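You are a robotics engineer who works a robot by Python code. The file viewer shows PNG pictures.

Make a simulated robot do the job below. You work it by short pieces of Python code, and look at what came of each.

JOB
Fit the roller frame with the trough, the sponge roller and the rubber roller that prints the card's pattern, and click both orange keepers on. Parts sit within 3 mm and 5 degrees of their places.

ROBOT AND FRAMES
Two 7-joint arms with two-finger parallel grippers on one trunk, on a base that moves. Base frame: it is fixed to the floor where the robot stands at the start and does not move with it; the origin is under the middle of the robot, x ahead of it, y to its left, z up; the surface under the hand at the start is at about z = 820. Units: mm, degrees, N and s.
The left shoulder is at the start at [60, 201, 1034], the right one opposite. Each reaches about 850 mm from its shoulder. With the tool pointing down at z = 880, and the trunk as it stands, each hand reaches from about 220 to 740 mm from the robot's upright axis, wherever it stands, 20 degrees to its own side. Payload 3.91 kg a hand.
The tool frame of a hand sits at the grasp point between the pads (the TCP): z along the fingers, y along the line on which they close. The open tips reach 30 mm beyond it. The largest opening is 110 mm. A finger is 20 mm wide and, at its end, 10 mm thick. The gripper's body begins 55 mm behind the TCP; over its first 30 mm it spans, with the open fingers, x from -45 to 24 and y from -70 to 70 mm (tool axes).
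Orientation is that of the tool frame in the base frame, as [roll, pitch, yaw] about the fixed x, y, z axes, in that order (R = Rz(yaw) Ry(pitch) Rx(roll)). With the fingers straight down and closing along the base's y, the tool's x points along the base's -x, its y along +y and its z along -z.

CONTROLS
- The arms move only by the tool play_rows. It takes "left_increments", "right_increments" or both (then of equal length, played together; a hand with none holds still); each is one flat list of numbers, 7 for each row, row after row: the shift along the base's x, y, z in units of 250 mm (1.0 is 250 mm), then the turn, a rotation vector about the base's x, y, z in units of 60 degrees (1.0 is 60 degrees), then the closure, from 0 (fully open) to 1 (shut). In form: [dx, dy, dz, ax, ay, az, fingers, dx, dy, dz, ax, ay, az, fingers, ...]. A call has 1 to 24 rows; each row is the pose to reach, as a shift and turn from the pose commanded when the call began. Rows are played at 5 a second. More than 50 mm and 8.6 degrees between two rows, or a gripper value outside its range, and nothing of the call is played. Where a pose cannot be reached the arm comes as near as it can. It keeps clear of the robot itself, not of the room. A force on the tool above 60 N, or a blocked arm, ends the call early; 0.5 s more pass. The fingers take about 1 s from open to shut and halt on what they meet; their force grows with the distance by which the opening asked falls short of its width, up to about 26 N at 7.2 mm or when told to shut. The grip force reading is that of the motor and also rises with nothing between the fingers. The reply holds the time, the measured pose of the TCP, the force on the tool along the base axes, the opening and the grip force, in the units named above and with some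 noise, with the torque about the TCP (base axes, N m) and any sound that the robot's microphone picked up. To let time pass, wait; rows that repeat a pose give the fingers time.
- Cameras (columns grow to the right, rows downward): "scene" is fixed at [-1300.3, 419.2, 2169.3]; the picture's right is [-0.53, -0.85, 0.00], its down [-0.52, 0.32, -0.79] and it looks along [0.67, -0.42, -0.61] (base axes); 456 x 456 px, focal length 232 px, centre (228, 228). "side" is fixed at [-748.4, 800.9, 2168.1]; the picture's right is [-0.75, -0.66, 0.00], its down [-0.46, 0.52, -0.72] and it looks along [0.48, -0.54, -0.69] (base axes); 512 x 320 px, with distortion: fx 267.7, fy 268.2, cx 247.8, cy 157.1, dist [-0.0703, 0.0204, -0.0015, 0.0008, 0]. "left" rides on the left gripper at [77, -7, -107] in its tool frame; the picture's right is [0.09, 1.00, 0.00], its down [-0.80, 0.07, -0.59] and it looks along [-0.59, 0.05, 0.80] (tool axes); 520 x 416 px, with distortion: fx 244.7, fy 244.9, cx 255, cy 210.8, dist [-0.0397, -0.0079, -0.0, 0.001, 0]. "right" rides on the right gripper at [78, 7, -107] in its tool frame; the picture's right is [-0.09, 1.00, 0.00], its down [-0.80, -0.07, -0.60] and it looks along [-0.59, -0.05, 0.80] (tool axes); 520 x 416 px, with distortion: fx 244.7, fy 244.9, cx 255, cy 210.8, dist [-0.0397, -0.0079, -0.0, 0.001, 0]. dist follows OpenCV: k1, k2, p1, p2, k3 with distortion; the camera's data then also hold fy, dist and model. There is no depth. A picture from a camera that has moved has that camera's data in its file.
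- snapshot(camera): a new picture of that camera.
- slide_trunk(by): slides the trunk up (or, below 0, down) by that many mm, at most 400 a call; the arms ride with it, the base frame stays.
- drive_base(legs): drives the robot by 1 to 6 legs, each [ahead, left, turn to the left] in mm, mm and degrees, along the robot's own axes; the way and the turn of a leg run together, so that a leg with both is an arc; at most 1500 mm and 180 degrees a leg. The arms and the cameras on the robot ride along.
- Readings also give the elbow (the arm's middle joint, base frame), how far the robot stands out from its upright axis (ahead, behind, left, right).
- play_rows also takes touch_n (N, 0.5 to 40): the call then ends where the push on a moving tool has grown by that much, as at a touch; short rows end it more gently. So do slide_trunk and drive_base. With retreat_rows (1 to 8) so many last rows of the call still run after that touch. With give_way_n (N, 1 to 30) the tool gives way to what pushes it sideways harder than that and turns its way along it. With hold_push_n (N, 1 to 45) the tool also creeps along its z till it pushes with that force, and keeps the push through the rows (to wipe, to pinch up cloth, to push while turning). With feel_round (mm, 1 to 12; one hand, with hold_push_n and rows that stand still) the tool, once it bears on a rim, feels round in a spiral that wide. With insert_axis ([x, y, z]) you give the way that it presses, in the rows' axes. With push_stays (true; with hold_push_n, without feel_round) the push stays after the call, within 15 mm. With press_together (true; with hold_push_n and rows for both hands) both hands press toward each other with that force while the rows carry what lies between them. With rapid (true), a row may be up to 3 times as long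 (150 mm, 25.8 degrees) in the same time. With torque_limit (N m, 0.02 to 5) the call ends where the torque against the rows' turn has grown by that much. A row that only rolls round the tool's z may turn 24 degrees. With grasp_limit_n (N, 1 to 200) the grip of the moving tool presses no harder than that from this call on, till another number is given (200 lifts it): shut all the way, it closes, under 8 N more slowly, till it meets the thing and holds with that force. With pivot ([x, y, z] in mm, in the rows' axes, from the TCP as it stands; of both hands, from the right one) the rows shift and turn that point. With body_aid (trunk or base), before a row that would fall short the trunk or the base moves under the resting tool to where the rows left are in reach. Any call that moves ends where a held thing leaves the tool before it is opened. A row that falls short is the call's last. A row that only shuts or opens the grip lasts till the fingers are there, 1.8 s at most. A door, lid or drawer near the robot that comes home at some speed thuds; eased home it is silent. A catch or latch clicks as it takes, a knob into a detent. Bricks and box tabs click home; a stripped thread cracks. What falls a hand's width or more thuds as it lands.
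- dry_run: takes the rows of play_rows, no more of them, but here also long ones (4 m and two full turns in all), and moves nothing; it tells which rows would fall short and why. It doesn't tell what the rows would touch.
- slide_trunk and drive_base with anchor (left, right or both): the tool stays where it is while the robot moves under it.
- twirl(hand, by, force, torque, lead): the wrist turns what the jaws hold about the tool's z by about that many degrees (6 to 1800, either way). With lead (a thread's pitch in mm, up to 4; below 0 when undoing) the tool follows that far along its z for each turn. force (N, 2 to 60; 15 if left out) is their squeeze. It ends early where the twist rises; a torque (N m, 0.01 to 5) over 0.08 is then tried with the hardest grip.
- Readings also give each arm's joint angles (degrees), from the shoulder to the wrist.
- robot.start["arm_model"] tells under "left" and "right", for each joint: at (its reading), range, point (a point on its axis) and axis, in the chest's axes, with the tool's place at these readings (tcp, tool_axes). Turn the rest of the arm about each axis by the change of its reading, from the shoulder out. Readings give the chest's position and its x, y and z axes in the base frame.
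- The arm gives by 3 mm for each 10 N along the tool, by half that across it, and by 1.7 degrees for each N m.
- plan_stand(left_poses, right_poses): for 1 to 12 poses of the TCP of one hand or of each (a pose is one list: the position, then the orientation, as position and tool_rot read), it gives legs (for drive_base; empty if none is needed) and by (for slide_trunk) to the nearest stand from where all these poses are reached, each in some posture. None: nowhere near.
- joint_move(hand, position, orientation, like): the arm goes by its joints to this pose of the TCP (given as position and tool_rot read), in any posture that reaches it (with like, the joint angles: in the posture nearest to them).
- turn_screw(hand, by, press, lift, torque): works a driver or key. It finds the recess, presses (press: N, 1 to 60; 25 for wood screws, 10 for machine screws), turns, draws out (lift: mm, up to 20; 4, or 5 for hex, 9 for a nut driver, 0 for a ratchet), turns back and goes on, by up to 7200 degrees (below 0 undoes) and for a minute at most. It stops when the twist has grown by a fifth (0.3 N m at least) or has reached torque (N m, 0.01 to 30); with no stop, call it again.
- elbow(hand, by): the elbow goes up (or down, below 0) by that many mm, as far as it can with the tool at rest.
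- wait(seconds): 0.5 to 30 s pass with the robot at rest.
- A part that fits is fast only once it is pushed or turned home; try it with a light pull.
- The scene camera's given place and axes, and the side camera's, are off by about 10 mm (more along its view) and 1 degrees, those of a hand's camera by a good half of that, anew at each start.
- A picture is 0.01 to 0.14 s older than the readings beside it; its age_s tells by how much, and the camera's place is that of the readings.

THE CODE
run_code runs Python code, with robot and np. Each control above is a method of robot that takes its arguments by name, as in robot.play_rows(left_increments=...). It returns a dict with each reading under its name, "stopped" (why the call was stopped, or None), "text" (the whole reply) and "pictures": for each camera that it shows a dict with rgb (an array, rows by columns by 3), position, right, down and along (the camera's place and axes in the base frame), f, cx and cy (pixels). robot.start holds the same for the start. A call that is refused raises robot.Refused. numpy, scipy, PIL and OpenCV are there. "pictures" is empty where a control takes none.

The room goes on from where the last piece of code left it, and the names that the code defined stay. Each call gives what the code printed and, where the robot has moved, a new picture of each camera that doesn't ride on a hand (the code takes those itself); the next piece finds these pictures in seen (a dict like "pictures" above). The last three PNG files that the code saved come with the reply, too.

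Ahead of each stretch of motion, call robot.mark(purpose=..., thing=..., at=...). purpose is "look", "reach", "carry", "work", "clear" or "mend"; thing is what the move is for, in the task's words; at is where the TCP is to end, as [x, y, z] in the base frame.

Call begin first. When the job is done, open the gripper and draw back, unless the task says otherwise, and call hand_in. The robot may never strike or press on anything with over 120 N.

Request:
begin()

```text
The code runs in /workdir/runs/start0.
t: 0.0
left_position: [298.6, 371.8, 1099.6]
left_tool_rot: [-179.9, -0.1, 180.0]
left_contact_force: [0.3, -0.4, 1.2]
left_torque: [-0.02, 0.02, 0.01]
left_gripper_width: 110.2
left_gripper_force: 0.0
left_joint angles: [10.9, -11.2, -3.7, 104.5, -20.3, 81.9, -12.6]
left_elbow: [-4.8, 302.3, 1344.9]
right_position: [373.4, 53.3, 1176.3]
right_tool_rot: [180.0, 0.0, -180.0]
right_contact_force: [-0.3, 0.2, 0.4]
right_torque: [-0.03, -0.02, 0.01]
right_gripper_width: 110.4
right_gripper_force: 0.0
right_joint angles: [-45.3, 29.8, 5.8, 70.2, -15.5, 95.8, 51.3]
right_elbow: [179.3, -190.5, 1347.9]
trunk travel left (down, up): [-478.0, 112.0]
robot x, y, heading: [-2.6, 2.1, 0.0]
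stands out: [426.0, 287.0, 442.0, 298.0]
chest position: [1.0, 0.6, 1034.3]
chest axes: [[1.0, 0.0, -0.0011], [0.0, 1.0, -0.0009], [0.0011, 0.0009, 1.0]]
at 0 s; pictures: scene, side
```

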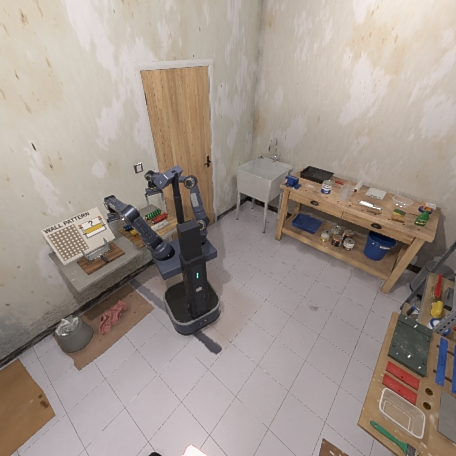

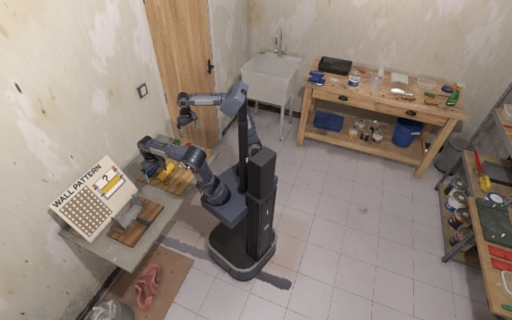

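```python
from PIL import Image
import cv2, json
def save(p, name, s=2, box=None):
    im = Image.fromarray(np.asarray(p['rgb']).astype(np.uint8))
    if box: im = im.crop(box)
    im = im.resize((int(im.width*s), int(im.height*s)), Image.LANCZOS)
    im.save(name)
P={}
for c in ['left','right','scene','side']:
    r=robot.snapshot(camera=c)
    P[c]=r['pictures'][c]
    print(c,{k:v for k,v in P[c].items() if k!='rgb'})
save(P['left'],'l.png'); save(P['right'],'r.png'); save(P['side'],'s.png',5,(40,100,240,290))
print(robot.start.keys()); print(robot.start['arm_model'])
```

```text
left {'position': array([ 221.2,  364.2, 1204.7]), 'right': array([-0.0874,  0.9962, -0.0012]), 'down': array([0.8013, 0.0711, 0.594 ]), 'along': array([ 0.5918,  0.0509, -0.8045]), 'f': 244.7, 'cx': 255.0, 'cy': 210.8, 'fy': 244.9, 'dist': array([-0.0397, -0.0079, -0.    ,  0.001 ,  0.    ]), 'model': 'radial', 'age_s': 0.103}
right {'position': array([ 296.5,   61.7, 1284. ]), 'right': array([0.0869, 0.9962, 0.001 ]), 'down': array([ 0.802 , -0.0705,  0.5931]), 'along': array([ 0.5909, -0.0508, -0.8052]), 'f': 244.7, 'cx': 255.0, 'cy': 210.8, 'fy': 244.9, 'dist': array([-0.0397, -0.0079, -0.    ,  0.001 ,  0.    ]), 'model': 'radial', 'age_s': 0.105}
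scene {'position': array([-1300.3,   419.2,  2169.3]), 'right': array([-0.5267, -0.8501,  0.    ]), 'down': array([-0.5178,  0.3208, -0.793 ]), 'along': array([ 0.6741, -0.4177, -0.6092]), 'f': 231.8, 'cx': 228.0, 'cy': 228.0, 'age_s': 0.097}
side {'position': array([-748.4,  800.9, 2168.1]), 'right': array([-0.7526, -0.6584,  0.    ]), 'down': array([-0.4558,  0.521 , -0.7216]), 'along': array([ 0.4752, -0.5431, -0.6923]), 'f': 267.7, 'cx': 247.8, 'cy': 157.1, 'fy': 268.2, 'dist': array([-0.0703,  0.0204, -0.0015,  0.0008,  0.    ]), 'model': 'radial', 'age_s': 0.087}
dict_keys(['stopped', 'text', 't', 'left_position', 'left_tool_rot', 'left_contact_force', 'left_torque', 'left_gripper_width', 'left_gripper_force', 'left_joint angles', 'left_elbow', 'right_position', 'right_tool_rot', 'right_contact_force', 'right_torque', 'right_gripper_width', 'right_gripper_force', 'right_joint angles', 'right_elbow', 'trunk travel left (down, up)', 'robot x, y, heading', 'stands out', 'chest position', 'chest axes', 'pictures', 'arm_model'])
{'left': {'at': [10.91, -11.17, -3.74, 104.53, -20.3, 81.86, -12.61], 'range': [[-129.0, 129.0], [-84.0, 118.0], [-147.0, 147.0], [2.0, 152.0], [-164.0, 164.0], [-115.0, 115.0], [-172.0, 172.0]], 'point': [[59.1, 145.4, -150.8], [58.9, 200.5, 0.5], [39.5, 231.0, 95.2], [-5.8, 302.2, 316.2], [90.7, 323.8, 302.2], [295.8, 369.4, 272.5], [295.9, 369.5, 202.5]], 'axis': [[-0.001, 0.3421, 0.9397], [-0.189, 0.9227, -0.3361], [0.1913, -0.3011, -0.9342], [-0.2515, 0.905, -0.3432], [-0.9664, -0.2154, 0.1401], [-0.2175, 0.9761, 0.0003], [-0.0013, -0.0006, 1.0]], 'slides': [False, False, False, False, False, False, False], 'tcp': [296.0, 369.6, 67.5], 'tool_axes': [[-1.0, 0.0008, -0.0013], [0.0008, 1.0, 0.0006], [0.0013, 0.0006, -1.0]]}, 'right': {'at': [-45.31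, 29.78, 5.82, 70.2, -15.47, 95.79, 51.27], 'range': [[-129.0, 129.0], [-84.0, 118.0], [-147.0, 147.0], [2.0, 152.0], [-164.0, 164.0], [-115.0, 115.0], [-172.0, 172.0]], 'point': [[59.1, -147.0, -151.0], [58.9, -202.3, 0.1], [94.2, -199.0, 95.1], [176.6, -191.1, 316.7], [238.7, -113.6, 327.0], [370.6, 51.1, 348.8], [370.7, 51.2, 278.8]], 'axis': [[0.001, 0.3437, -0.9391], [-0.7111, 0.6605, 0.241], [0.3483, 0.0332, 0.9368], [-0.7694, 0.5811, 0.2655], [0.6219, 0.7763, 0.1029], [-0.7805, 0.6252, 0.0001], [0.0012, 0.0016, -1.0]], 'slides': [False, False, False, False, False, False, False], 'tcp': [370.9, 51.4, 143.8], 'tool_axes': [[-1.0, -0.0007, -0.0012], [-0.0007, 1.0, 0.0016], [0.0012, 0.0016, -1.0]]}}
at 0 s; pictures: l.png, r.png, s.png
```

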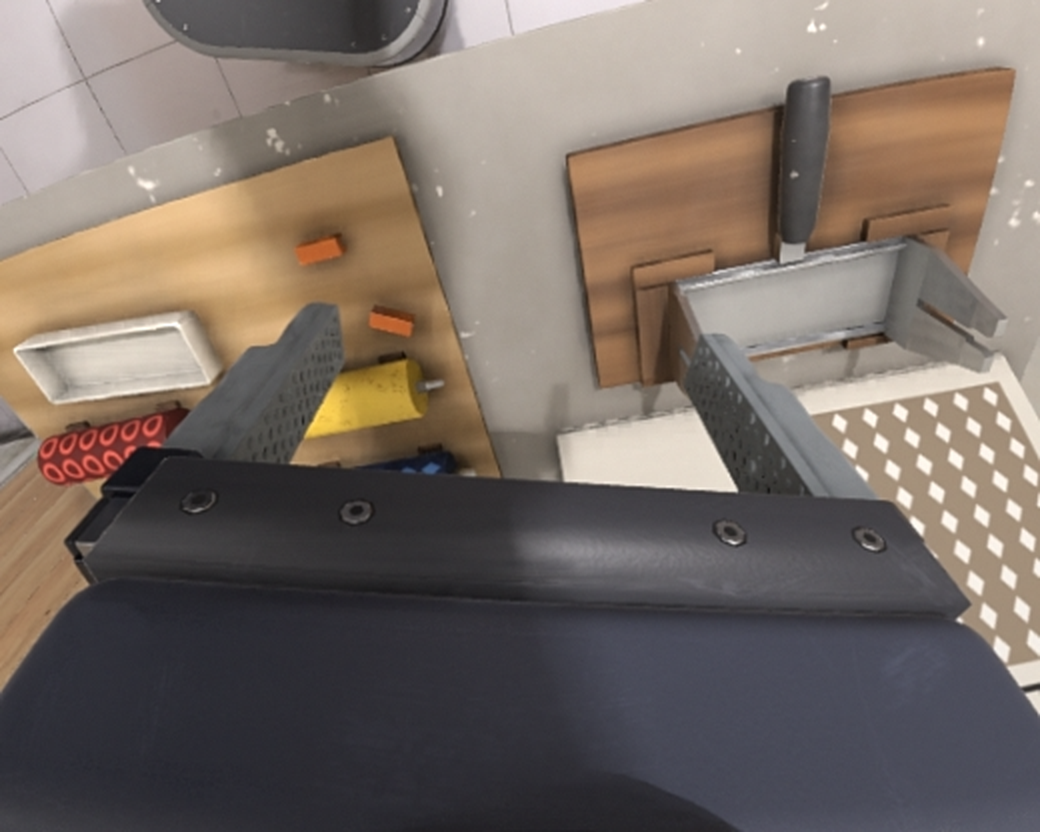

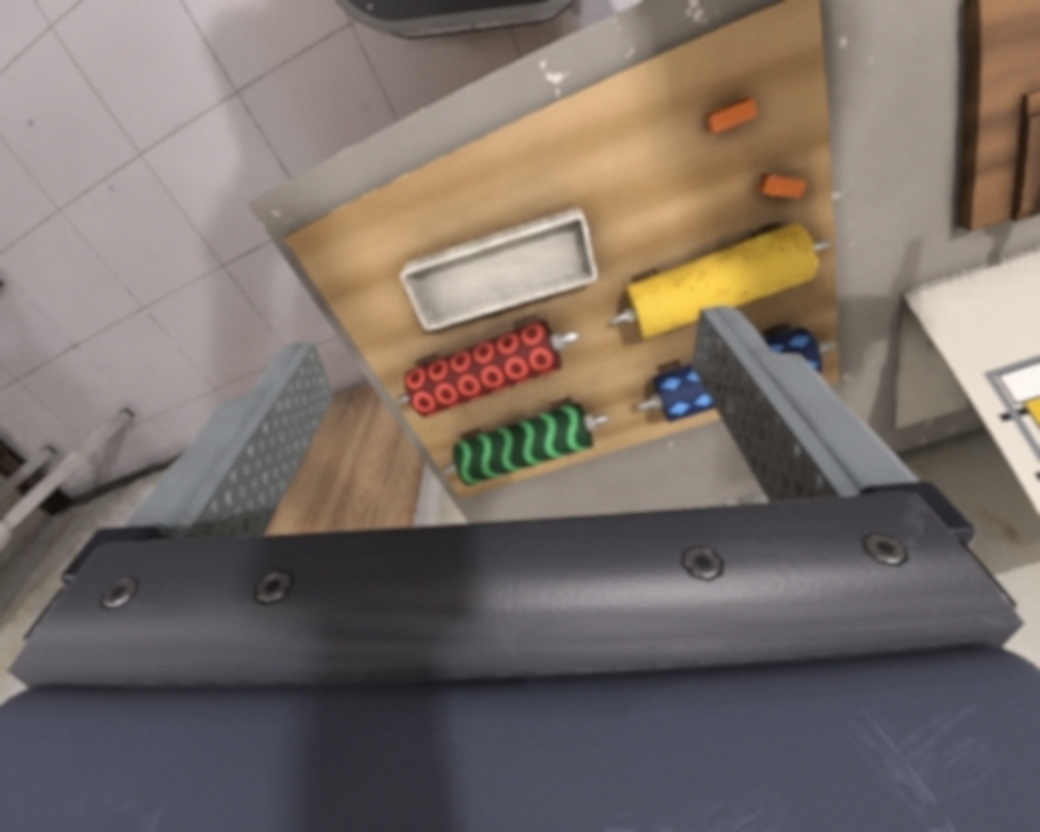

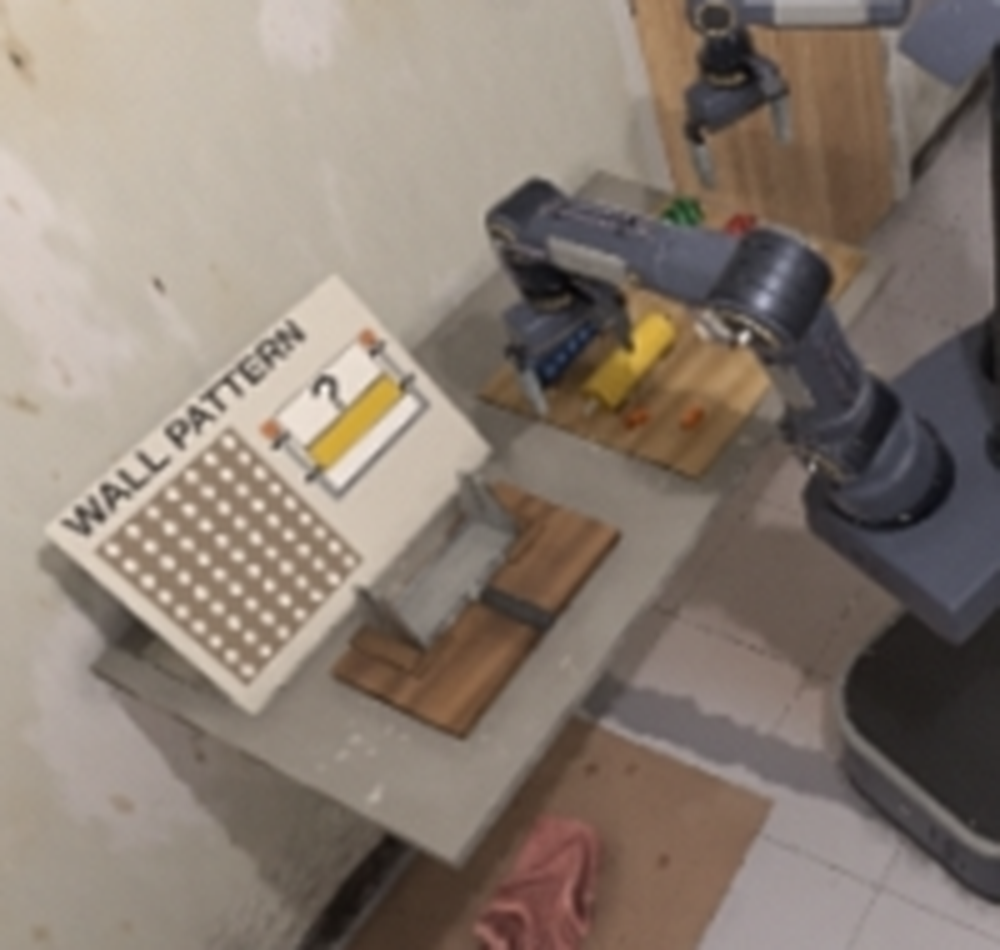

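```python
from scipy.spatial.transform import Rotation as Rot
def snap(c,n=4):
    ims=[]
    for i in range(n):
        r=robot.snapshot(camera=c); p=r['pictures'][c]; ims.append(np.asarray(p['rgb']).astype(float))
    p=dict(p); p['rgb']=np.clip(np.mean(ims,0),0,255); p['read']={k:v for k,v in r.items() if k not in('pictures','text')}
    return p
def K(p): return np.array([[p['f'],0,p['cx']],[0,p.get('fy',p['f']),p['cy']],[0,0,1.]])
def D(p): return np.array(p.get('dist',np.zeros(5)),float)
def RC(p): return np.array([p['right'],p['down'],p['along']],float)
def ray(p,uv):
    n=cv2.undistortPoints(np.array([[uv]],float),K(p),D(p))[0,0]
    d=RC(p).T@np.array([n[0],n[1],1]); return d/np.linalg.norm(d)
def onz(p,uv,z):
    d=ray(p,uv); o=np.array(p['position']); return o+d*(z-o[2])/d[2]
def proj(p,X):
    X=np.atleast_2d(np.array(X,float)); Xc=(X-np.array(p['position']))@RC(p).T
    return cv2.projectPoints(Xc,np.zeros(3),np.zeros(3),K(p),D(p))[0][:,0]
def tri(obs):
    A=np.zeros((3,3));b=np.zeros(3)
    for p,uv in obs:
        d=ray(p,uv);M=np.eye(3)-np.outer(d,d);A+=M;b+=M@np.array(p['position'])
    X=np.linalg.solve(A,b)
    return X,[np.round(proj(p,X)[0]-uv,1) for p,uv in obs]
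from PIL import ImageDraw
def crop(p,name,box,s=6,grid=10,pts=None,gain=1.0,lines=None):
    a=np.clip(np.asarray(p['rgb'])*gain,0,255).astype(np.uint8)
    im=Image.fromarray(a).crop(box); im=im.resize((im.width*s,im.height*s),Image.BICUBIC)
    d=ImageDraw.Draw(im)
    f=lambda u,v:((u-box[0]+.5)*s,(v-box[1]+.5)*s)
    if grid:
        for u in range(-(-box[0]//grid)*grid,box[2],grid):
            x=f(u,0)[0]; d.line([(x,0),(x,8)],fill=(255,0,0)); 
            if u%(2*grid)==0 or s>=6: d.text((x+2,8),str(u),fill=(255,0,0))
            for v in range(-(-box[1]//grid)*grid,box[3],grid):
                y=f(0,v)[1]; d.point([(x,y),(x+1,y),(x,y+1),(x-1,y),(x,y-1)],fill=(0,255,255))
        for v in range(-(-box[1]//grid)*grid,box[3],grid):
            y=f(0,v)[1]; d.line([(0,y),(8,y)],fill=(255,0,0)); d.text((10,y-5),str(v),fill=(255,0,0))
    if pts is not None:
        for u,v in pts:
            x,y=f(u,v); d.ellipse([x-3,y-3,x+3,y+3],outline=(0,255,0))
    if lines is not None:
        for L in lines:
            d.line([f(u,v) for u,v in L],fill=(0,255,0))
    im.save(name)
np.set_printoptions(precision=2,suppress=True)
L0=snap('left',8);R0=snap('right',8);S0=snap('side',8);C0=snap('scene',8)
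crop(L0,'a.png',(290,20,520,210),5)
crop(R0,'b.png',(180,30,440,260),4)
crop(C0,'c.png',(30,170,190,300),7,grid=20)
print(L0['read'])
```

```text
{'stopped': None, 'taken': ''}
at 0 s; pictures: a.png, b.png, c.png
```

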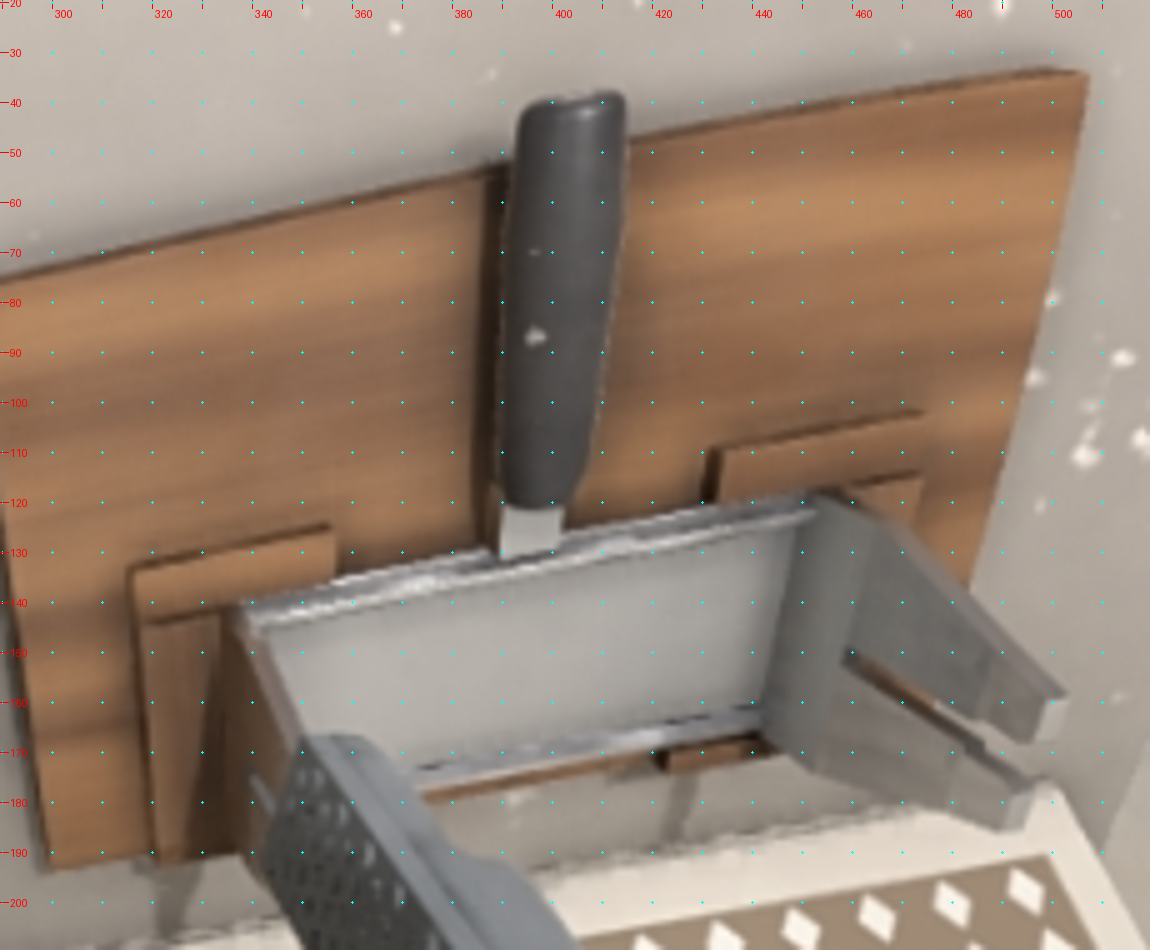

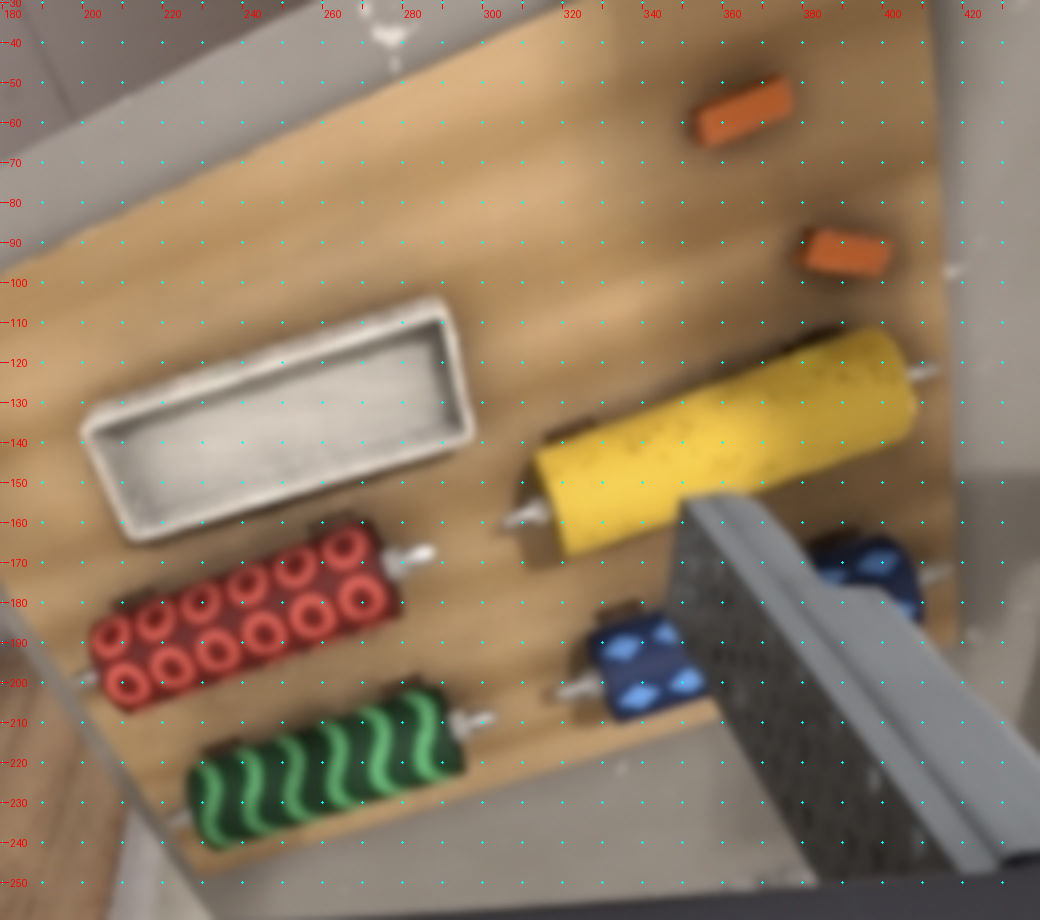

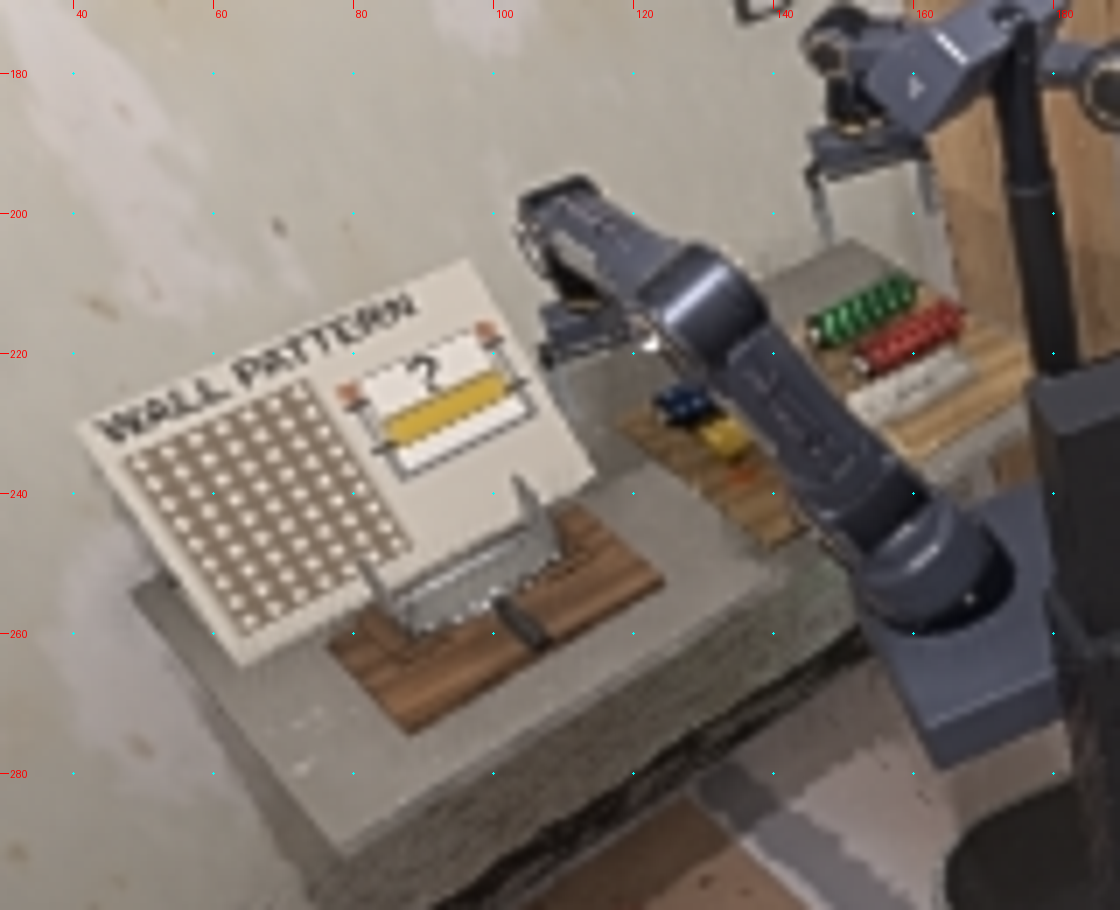

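```python
crop(L0,'a.png',(0,60,260,250),5)
crop(S0,'b.png',(85,150,175,255),11)
crop(R0,'c.png',(340,0,520,260),4)
```

```text
at 0 s; pictures: a.png, b.png, c.png
```

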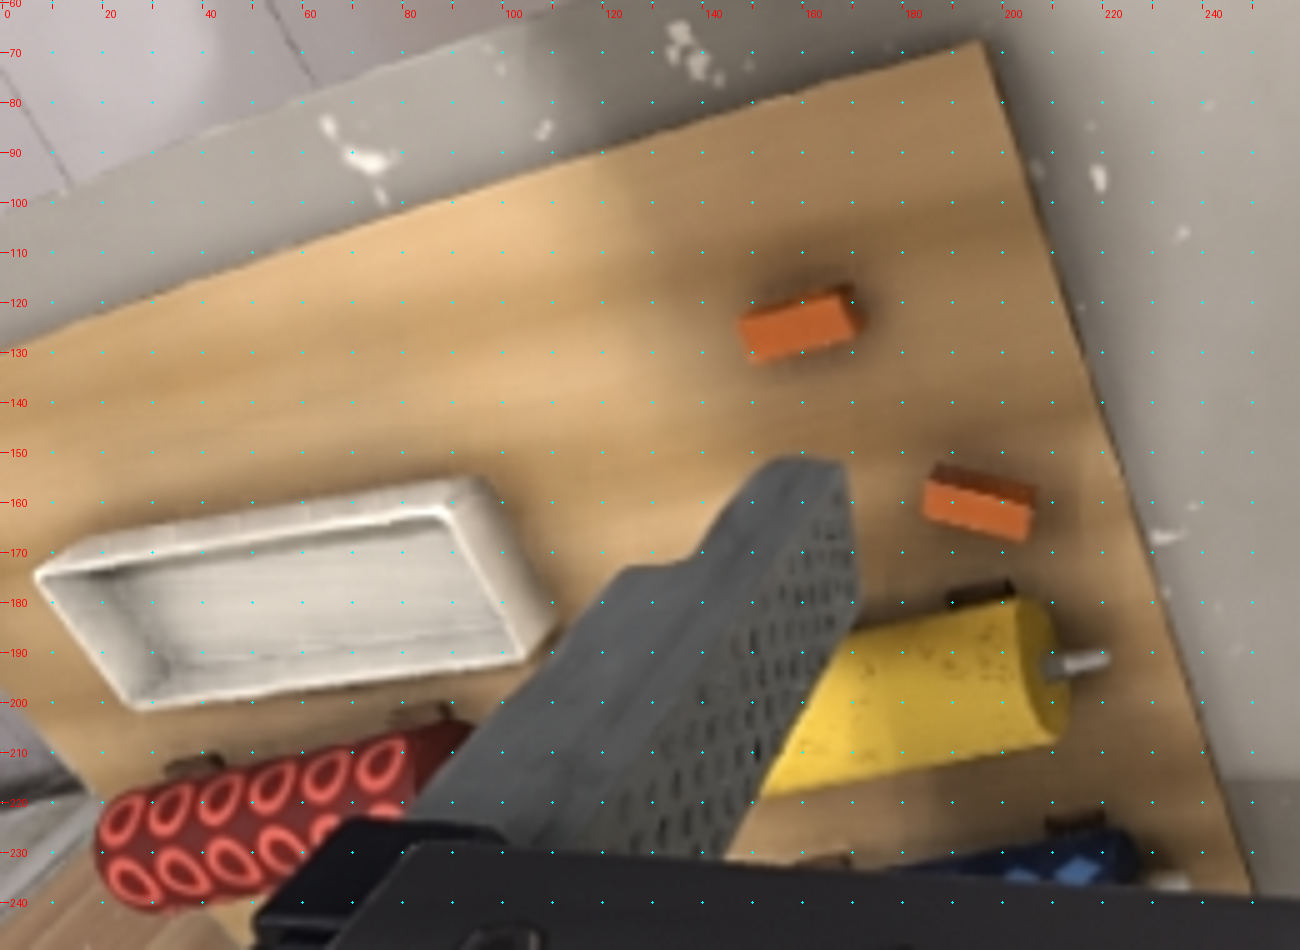

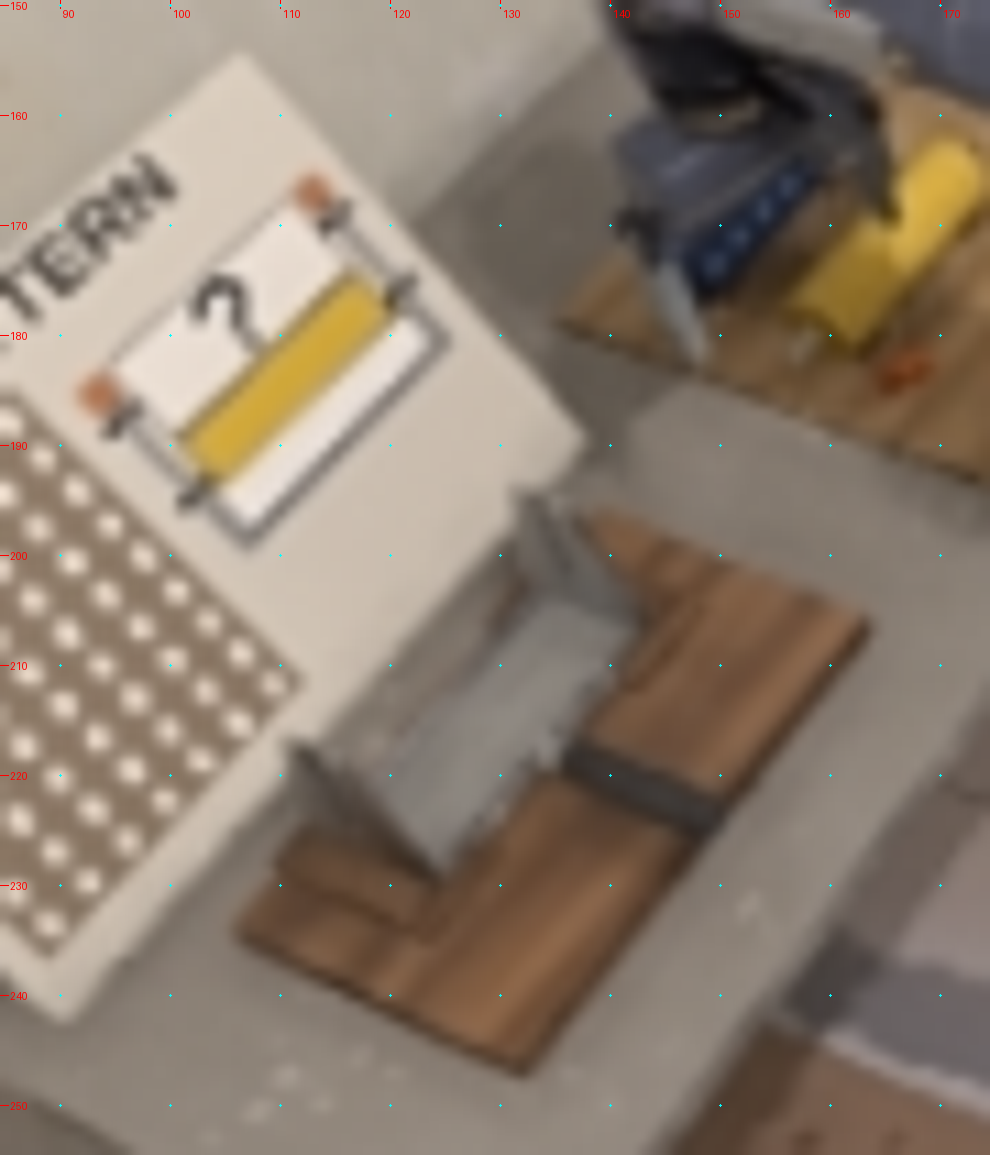

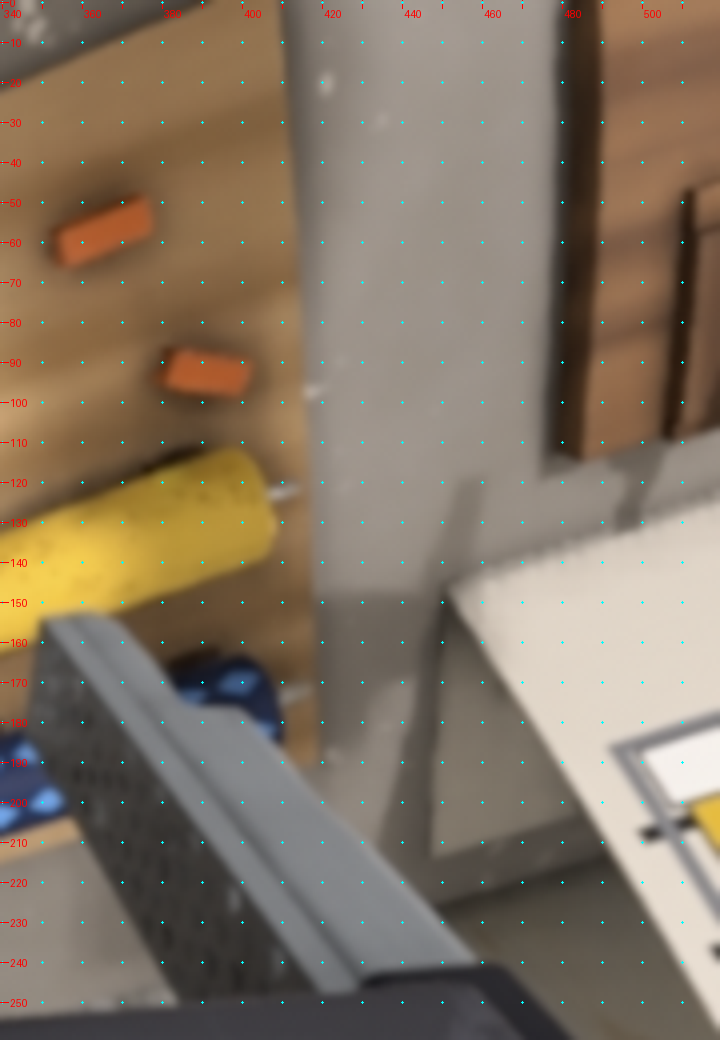

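```python
pairs={'spot1':((73,92),(277,38.5)),'spot2':((219.3,95),(421,20.3)),'spot3':((232.3,167),(417.5,97.3)),'spot4':((236,106),(435,30)),
'tr_NR':((6.5,174),(199.5,136.5)),'tr_NL':((90,160.5),(290.5,106)),'tr_FL':((106,192),(298,139)),'tr_FR':((26,201.5),(212.5,165.5)),
'k1':((159,125),(365.5,57.3)),'k2':((195,161.5),(391.5,92.5)),'spin':((221.5,191.3),(414,122)),'bpin':((237.5,235.5),(417,172.5)),
'jigFR':((299.5,193.5),(485,114.5)),'blockNR':((316.3,134),(513,47.5)),'card':((279,217),(451.5,147.5))}
for k,(a,b) in pairs.items(): print(k,*tri([(L0,a),(R0,b)]))
for k,a,s,c in [('jigNL',(507,34.5),(132,246.5),(88,274)),('jigNR',(284,78),(163.5,206),(124,252)),('topL',(497,172),(111,217),(81,249.5)),('frameNL',(453,118),(125,230),(88.5,260.5))]:
    print(k,*tri([(L0,a),(S0,s),(C0,c)]))
for k,uv,z in [('NR',(337,140),850),('NL',(455,117.5),850),('FL',(442,163),850),('t1',(503,158.5),940),('t2',(497,168),940),('t3',(496,177),940),('t4',(493,185),940)]:
    print(k,onz(L0,uv,z))
```

```text
spot1 [307.49  97.03 817.1 ] [array([-1.1, -2.1]), array([0.6, 2.1])]
spot2 [295.82 318.26 826.57] [array([-0.5, -1.8]), array([0.2, 1.8])]
spot3 [409.59 341.34 826.84] [array([-0.2, -0.5]), array([0.1, 0.5])]
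spot4 [308.98 343.07 828.45] [array([-0.4, -1.4]), array([0.2, 1.4])]
tr_NR [443.25 -52.28 844.76] [array([-0.4, -0.9]), array([0.4, 0.8])]
tr_NL [404.2  113.75 848.92] [array([-0.6, -1.3]), array([0.4, 1.3])]
tr_FL [461.29 126.55 852.11] [array([-0.4, -0.9]), array([0.3, 0.9])]
tr_FR [500.56 -39.2  846.78] [array([-0. , -0.1]), array([0., 0.])]
k1 [340.93 231.88 843.51] [array([-0.5, -1.4]), array([0.3, 1.4])]
k2 [394.86 282.82 846.15] [array([-0.3, -0.8]), array([0.2, 0.8])]
spin [441.96 327.08 857.34] [array([0.1, 0.3]), array([-0.1, -0.3])]
bpin [540.35 358.9  858.6 ] [array([0.4, 1.4]), array([-0.7, -1.3])]
jigFR [437.34 458.78 852.61] [array([0. , 0.1]), array([-0.1, -0.1])]
blockNR [330.13 460.68 860.57] [array([-0.2, -0.7]), array([0.1, 0.7])]
card [507.45 435.59 830.63] [array([0. , 0.1]), array([-0.1, -0.1])]
jigNL [181.35 687.29 860.21] [array([10. ,  4.7]), array([-0.4, -3.7]), array([1.2, 3.1])]
jigNR [259.64 414.03 883.61] [array([10.8, -0.4]), array([-0.3, -4.2]), array([0.9, 2.5])]
topL [335.01 678.47 968.26] [array([13.6, 16.1]), array([ 0.6, -2.8]), array([1.7, 3.9])]
frameNL [291.34 659.2  878.47] [array([13.8,  7.1]), array([-0.6, -4.3]), array([2.1, 3.9])]
NR [340.49 497.08 850.  ]
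NL [289.26 660.39 850.  ]
FL [360.15 678.4  850.  ]
t1 [310.29 675.06 940.  ]
t2 [323.26 675.44 940.  ]
t3 [335.34 682.62 940.  ]
t4 [346.89 686.27 940.  ]
at 0 s; pictures: none, as the robot has not moved
```

```python
for k,uv in [('red pinL',(288,167)),('red pinR',(196,200)),('red near',(235,171)),('sp pinR',(305.5,160)),('sp pinL',(414,122)),('bl pinR',(317.5,203)),('bl pinL',(417,172.5))]:
    print(k,onz(R0,uv,852))
def Rdown(th): return Rot.from_euler('z',th,degrees=True)*Rot.from_matrix(np.diag([-1.,1,-1]))
st=robot.start
CMD={h:dict(p=np.array(st[h+'_position'],float),R=Rot.from_euler('xyz',st[h+'_tool_rot'],degrees=True),g=0.0) for h in('left','right')}
def clos(w): return float(np.clip(1-w/110.,0,1))
def mkrows(h,p,R=None,g=None,n=None,via=None,v=42,w=7.5,ease=True):
    c=CMD[h]; p=np.array(p,float); R=c['R'] if R is None else R; g=c['g'] if g is None else g
    rv=(R*c['R'].inv()).as_rotvec(degrees=True)
    ctrl=[c['p']]+[np.array(q,float) for q in (via or [])]+[p]
    def bez(t):
        q=list(ctrl)
        while len(q)>1: q=[(1-t)*a+t*b for a,b in zip(q[:-1],q[1:])]
        return q[0]
    T=np.linspace(0,1,200); Q=np.array([bez(t) for t in T]); S=np.r_[0,np.cumsum(np.linalg.norm(np.diff(Q,axis=0),axis=1))]
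    k=1.35 if ease else 1
    if n is None: n=int(max(2 if ease else 1,np.ceil(k*S[-1]/v),np.ceil(k*np.linalg.norm(rv)/w)))
    rows=[]
    for i in range(1,n+1):
        t=i/n; s=(0.3*t+0.7*(3*t*t-2*t**3)) if ease else t
        q=bez(np.interp(s*S[-1],S,T)) if S[-1]>1e-6 else p
        rows.append(list((q-c['p'])/250)+list(rv*s/60)+[c['g']+(g-c['g'])*t])
    return rows,dict(p=p,R=R,g=g)
def flat(rows): return [float(x) for r in rows for x in r]
LAST={}
def show(r,h='left'):
    print('t',r.get('t'),'stopped',r['stopped'],'| pos',r[h+'_position'],'rot',r[h+'_tool_rot'],'F',r[h+'_contact_force'],'T',r[h+'_torque'],'w',r[h+'_gripper_width'],'gf',r[h+'_gripper_force'],'j',r[h+'_joint angles'])
    for k in r:
        if k not in st and k!='pictures': print('  ',k,r[k])
rl,_=mkrows('left',[452,37,930],Rdown(-76.7),n=16); rr,_=mkrows('right',[350,-230,1176],n=16)
print(robot.dry_run(left_increments=flat(rl),right_increments=flat(rr))['text'])
for p,th in [([350,590,1030],-73),([350,590,890],-73),([325,680,980],17),([375,500,980],17),([570,260,870],-73)]:
    rl,_=mkrows('left',p,Rdown(th),n=16)
    print(p,robot.dry_run(left_increments=flat(rl))['text'])
```

```text
red pinL [514.06 107.38 852.  ]
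red pinR [574.09 -88.23 852.  ]
red near [513.62   3.78 852.  ]
sp pinR [502.18 140.81 852.  ]
sp pinL [444.29 330.73 852.  ]
bl pinR [604.58 169.92 852.  ]
bl pinL [547.11 365.66 852.  ]
every row is in reach
[350, 590, 1030] every row is in reach
[350, 590, 890] every row is in reach
[325, 680, 980] every row is in reach
[375, 500, 980] every row is in reach
[570, 260, 870] every row is in reach
at 0 s; pictures: scene, side
```

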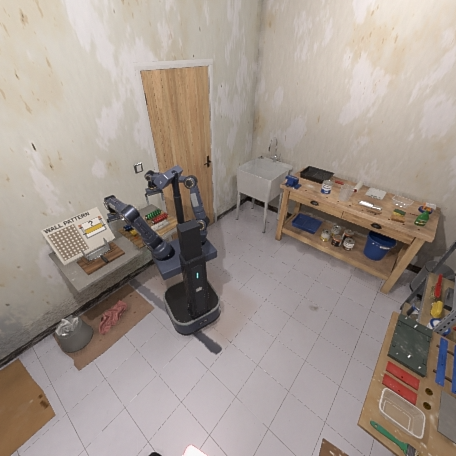

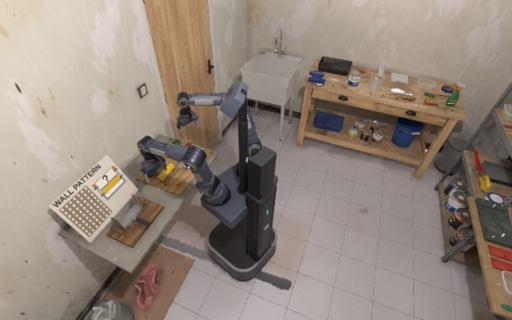

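```python
def go(p,R=None,g=None,n=None,via=None,right=None,v=42,w=7.5,ease=True,hold=0,**kw):
    global LAST
    rows,end=mkrows('left',p,R,g,n,via,v,w,ease)
    rows+= [rows[-1]]*hold
    a=dict(left_increments=flat(rows))
    if right is not None:
        rr,er=mkrows('right',right,n=len(rows)); a['right_increments']=flat(rr)
    r=robot.play_rows(**a,**kw); LAST=r
    CMD['left']=end
    if right is not None: CMD['right']=er
    if r['stopped']:
        CMD['left']=dict(p=np.array(r['left_position'],float),R=Rot.from_euler('xyz',r['left_tool_rot'],degrees=True),g=end['g'])
        print(r['text'])
    show(r); return r
V={'L0':L0,'R0':R0}
def look(name,c='left',n=8):
    ims=[];pos=[];Rs=[]
    for i in range(n):
        p=robot.snapshot(camera=c)['pictures'][c]; ims.append(np.asarray(p['rgb']).astype(float)); pos.append(p['position']); Rs.append(RC(p))
    p=dict(p); p['rgb']=np.mean(ims,0); p['position']=np.mean(pos,0); M=Rot.from_matrix(np.array(Rs)).mean().as_matrix()
    p['right'],p['down'],p['along']=M; p['cam']=c
    p['tcp']=np.array(LAST[c+'_position']); p['rot']=np.array(LAST[c+'_tool_rot']); p['w']=LAST[c+'_gripper_width']
    print(name,p['position'],np.std(pos,0)); V[name]=p; return p
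robot.mark(purpose='reach',thing='trough',at=[452,37,868])
r=go([355,255,1020],Rdown(-35),g=0.0,n=9,right=[350,-230,1176])
L1=look('L1'); R1=look('R1','right')
save(L1,'a.png');save(R1,'b.png'); print(r['text'])
```

```text
t 3.0 stopped None | pos [354.8, 253.3, 1019.9] rot [-180.0, 0.2, 145.0] F [0.0, 0.6, -0.9] T [0.01, 0.03, -0.02] w 110.2 gf 0.0 j [1.5, 2.2, 4.8, 114.3, -22.0, 66.1, -22.3]
   left joints allow a turn about the tool's z of [150.0, -190.0]
   right joints allow a turn about the tool's z of [150.0, -190.0]
L1 [ 285.1  293.5 1125.7] [0. 0. 0.]
R1 [ 270.8 -224.9 1284.2] [0. 0. 0.]
t: 3.0
left_position: [354.8, 253.3, 1019.9]
left_tool_rot: [-180.0, 0.2, 145.0]
left_contact_force: [0.0, 0.6, -0.9]
left_torque: [0.01, 0.03, -0.02]
left_gripper_width: 110.2
left_gripper_force: 0.0
left_joint angles: [1.5, 2.2, 4.8, 114.3, -22.0, 66.1, -22.3]
left_elbow: [73.7, 319.5, 1351.2]
right_position: [348.7, -230.8, 1177.6]
right_tool_rot: [180.0, 0.0, -180.0]
right_contact_force: [-0.4, -0.4, -0.5]
right_torque: [0.0, 0.01, 0.0]
right_gripper_width: 110.4
right_gripper_force: 0.1
right_joint angles: [-23.6, -1.7, -5.7, 91.7, -19.3, 96.1, 16.8]
right_elbow: [49.2, -322.4, 1347.6]
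left joints allow a turn about the tool's z of: [150.0, -190.0]
right joints allow a turn about the tool's z of: [150.0, -190.0]
trunk travel left (down, up): [-478.0, 112.0]
robot x, y, heading: [-2.6, 2.1, 0.0]
stands out: [405.0, 287.0, 384.0, 392.0]
chest position: [1.0, 0.2, 1033.5]
chest axes: [[1.0, 0.0, -0.001], [0.0, 1.0, 0.0], [0.001, 0.0, 1.0]]
at 3 s; pictures: scene, side, a.png, b.png
```

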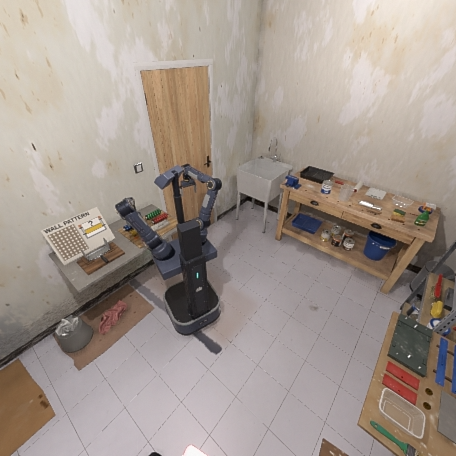

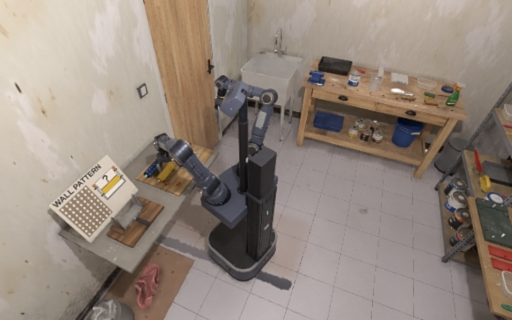

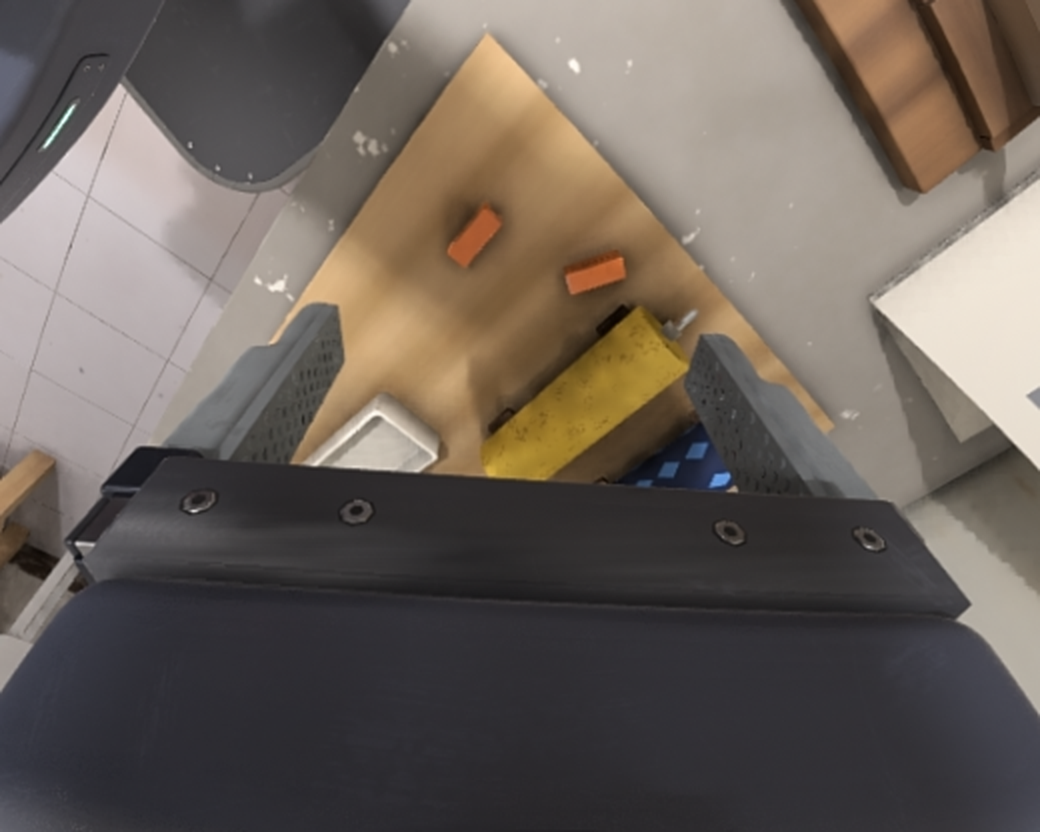

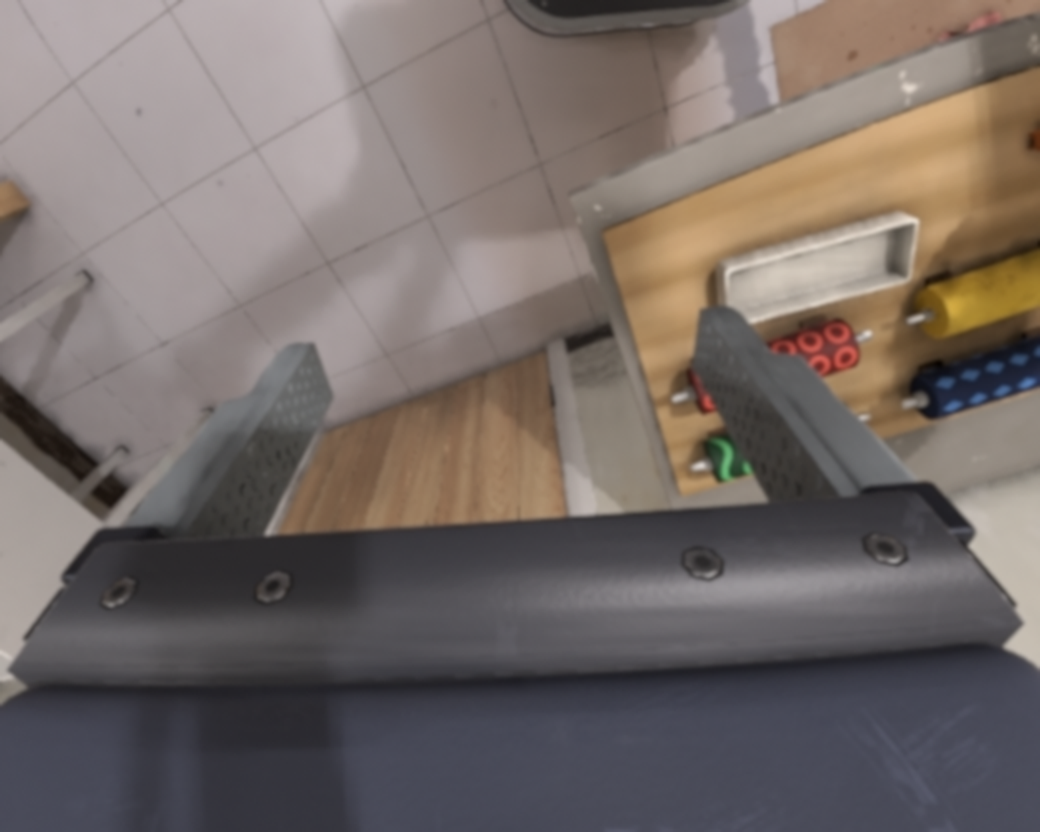

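```python
L0['tcp']=np.array(st['left_position']);L0['rot']=np.array(st['left_tool_rot']);L0['cam']='left'
R0['tcp']=np.array(st['right_position']);R0['rot']=np.array(st['right_tool_rot']);R0['cam']='right'
for k,p in V.items():
    Rt=Rot.from_euler('xyz',p['rot'],degrees=True).as_matrix()
    print(k,Rt.T@(p['position']-p['tcp']),np.round(RC(p)@Rt,4).tolist())
r=robot.snapshot(camera='left'); print(r['text'], r['pictures']['left']['position'], np.std(r['pictures']['left']['rgb']-L1['rgb']))
crop(L1,'a.png',(215,90,365,200),8,gain=1.2)
import os; print(os.listdir('.'))
```

```text
L0 [  77.58   -7.78 -104.95] [[0.0874, 0.9962, -0.0004], [-0.8003, 0.0701, -0.5955], [-0.5932, 0.0523, 0.8034]]
R0 [  76.9    8.4 -107.7] [[-0.0869, 0.9962, -0.001], [-0.802, -0.0705, -0.5931], [-0.5909, -0.0508, 0.8052]]
L1 [  79.78   -7.05 -106.08] [[0.0887, 0.9961, 0.0007], [-0.8001, 0.0717, -0.5956], [-0.5933, 0.0523, 0.8033]]
R1 [  77.9    5.9 -106.6] [[-0.0876, 0.9962, 0.0002], [-0.8023, -0.0704, -0.5927], [-0.5904, -0.0521, 0.8054]]
taken [ 285.1  293.5 1125.7] 1.143330032563232
['now.json', '.link', 'r.png', '.new', 'a.png', '.mark', 'c.png', 's.png', '.shown', 'l.png', 'printed.txt', 'pics', 'b.png']
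at 3 s; pictures: a.png
```

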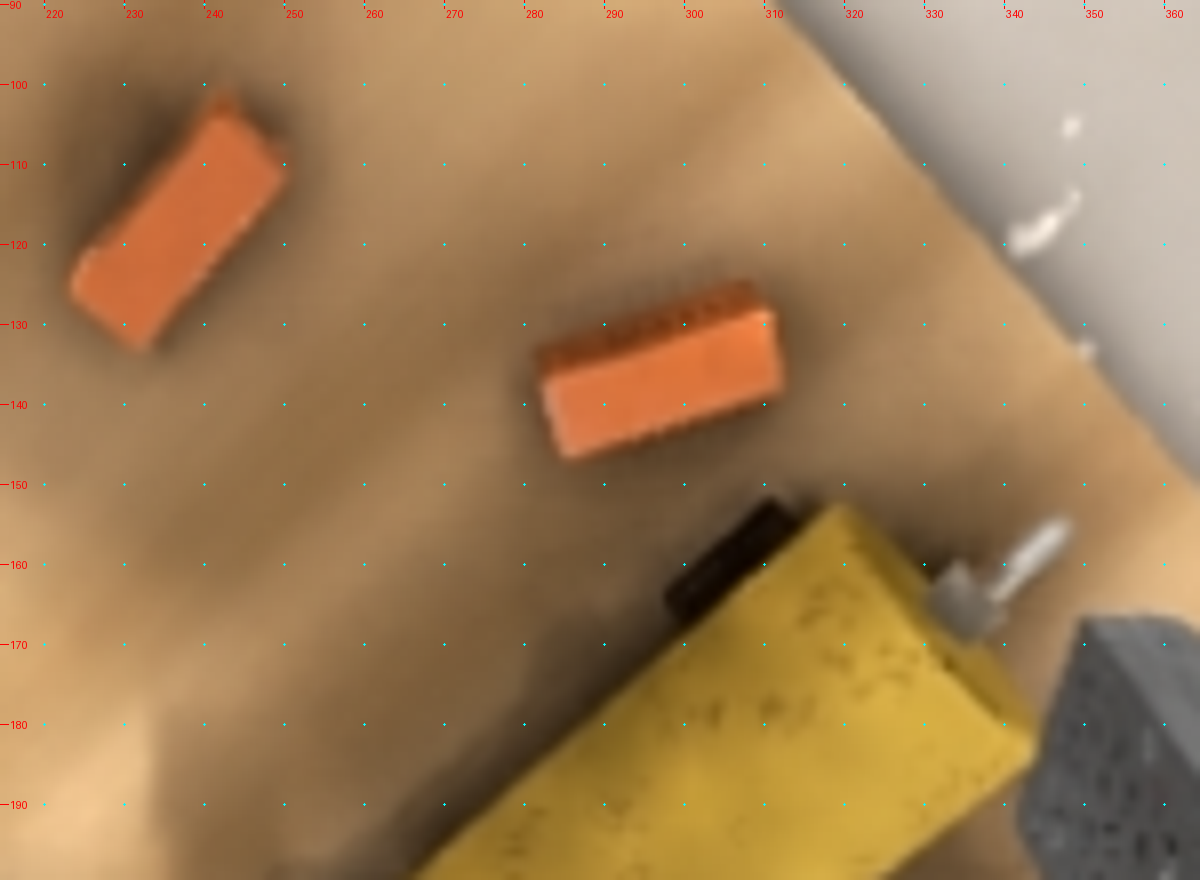

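```python
r=go([444,58,975],Rdown(-76.7),g=clos(90))
L2=look('L2'); save(L2,'a.png')
```

```text
t 5.2 stopped None | pos [443.2, 55.3, 975.5] rot [179.9, 0.1, 103.2] F [1.0, -0.5, -0.3] T [-0.01, -0.03, 0.02] w 90.0 gf 0.0 j [-14.2, 33.3, 16.5, 96.7, -29.6, 64.5, -31.8]
   left joints allow a turn about the tool's z of [160.0, -280.0]
L2 [ 416.7  129.3 1081.3] [0. 0. 0.]
at 5 s; pictures: scene, side, a.png
```

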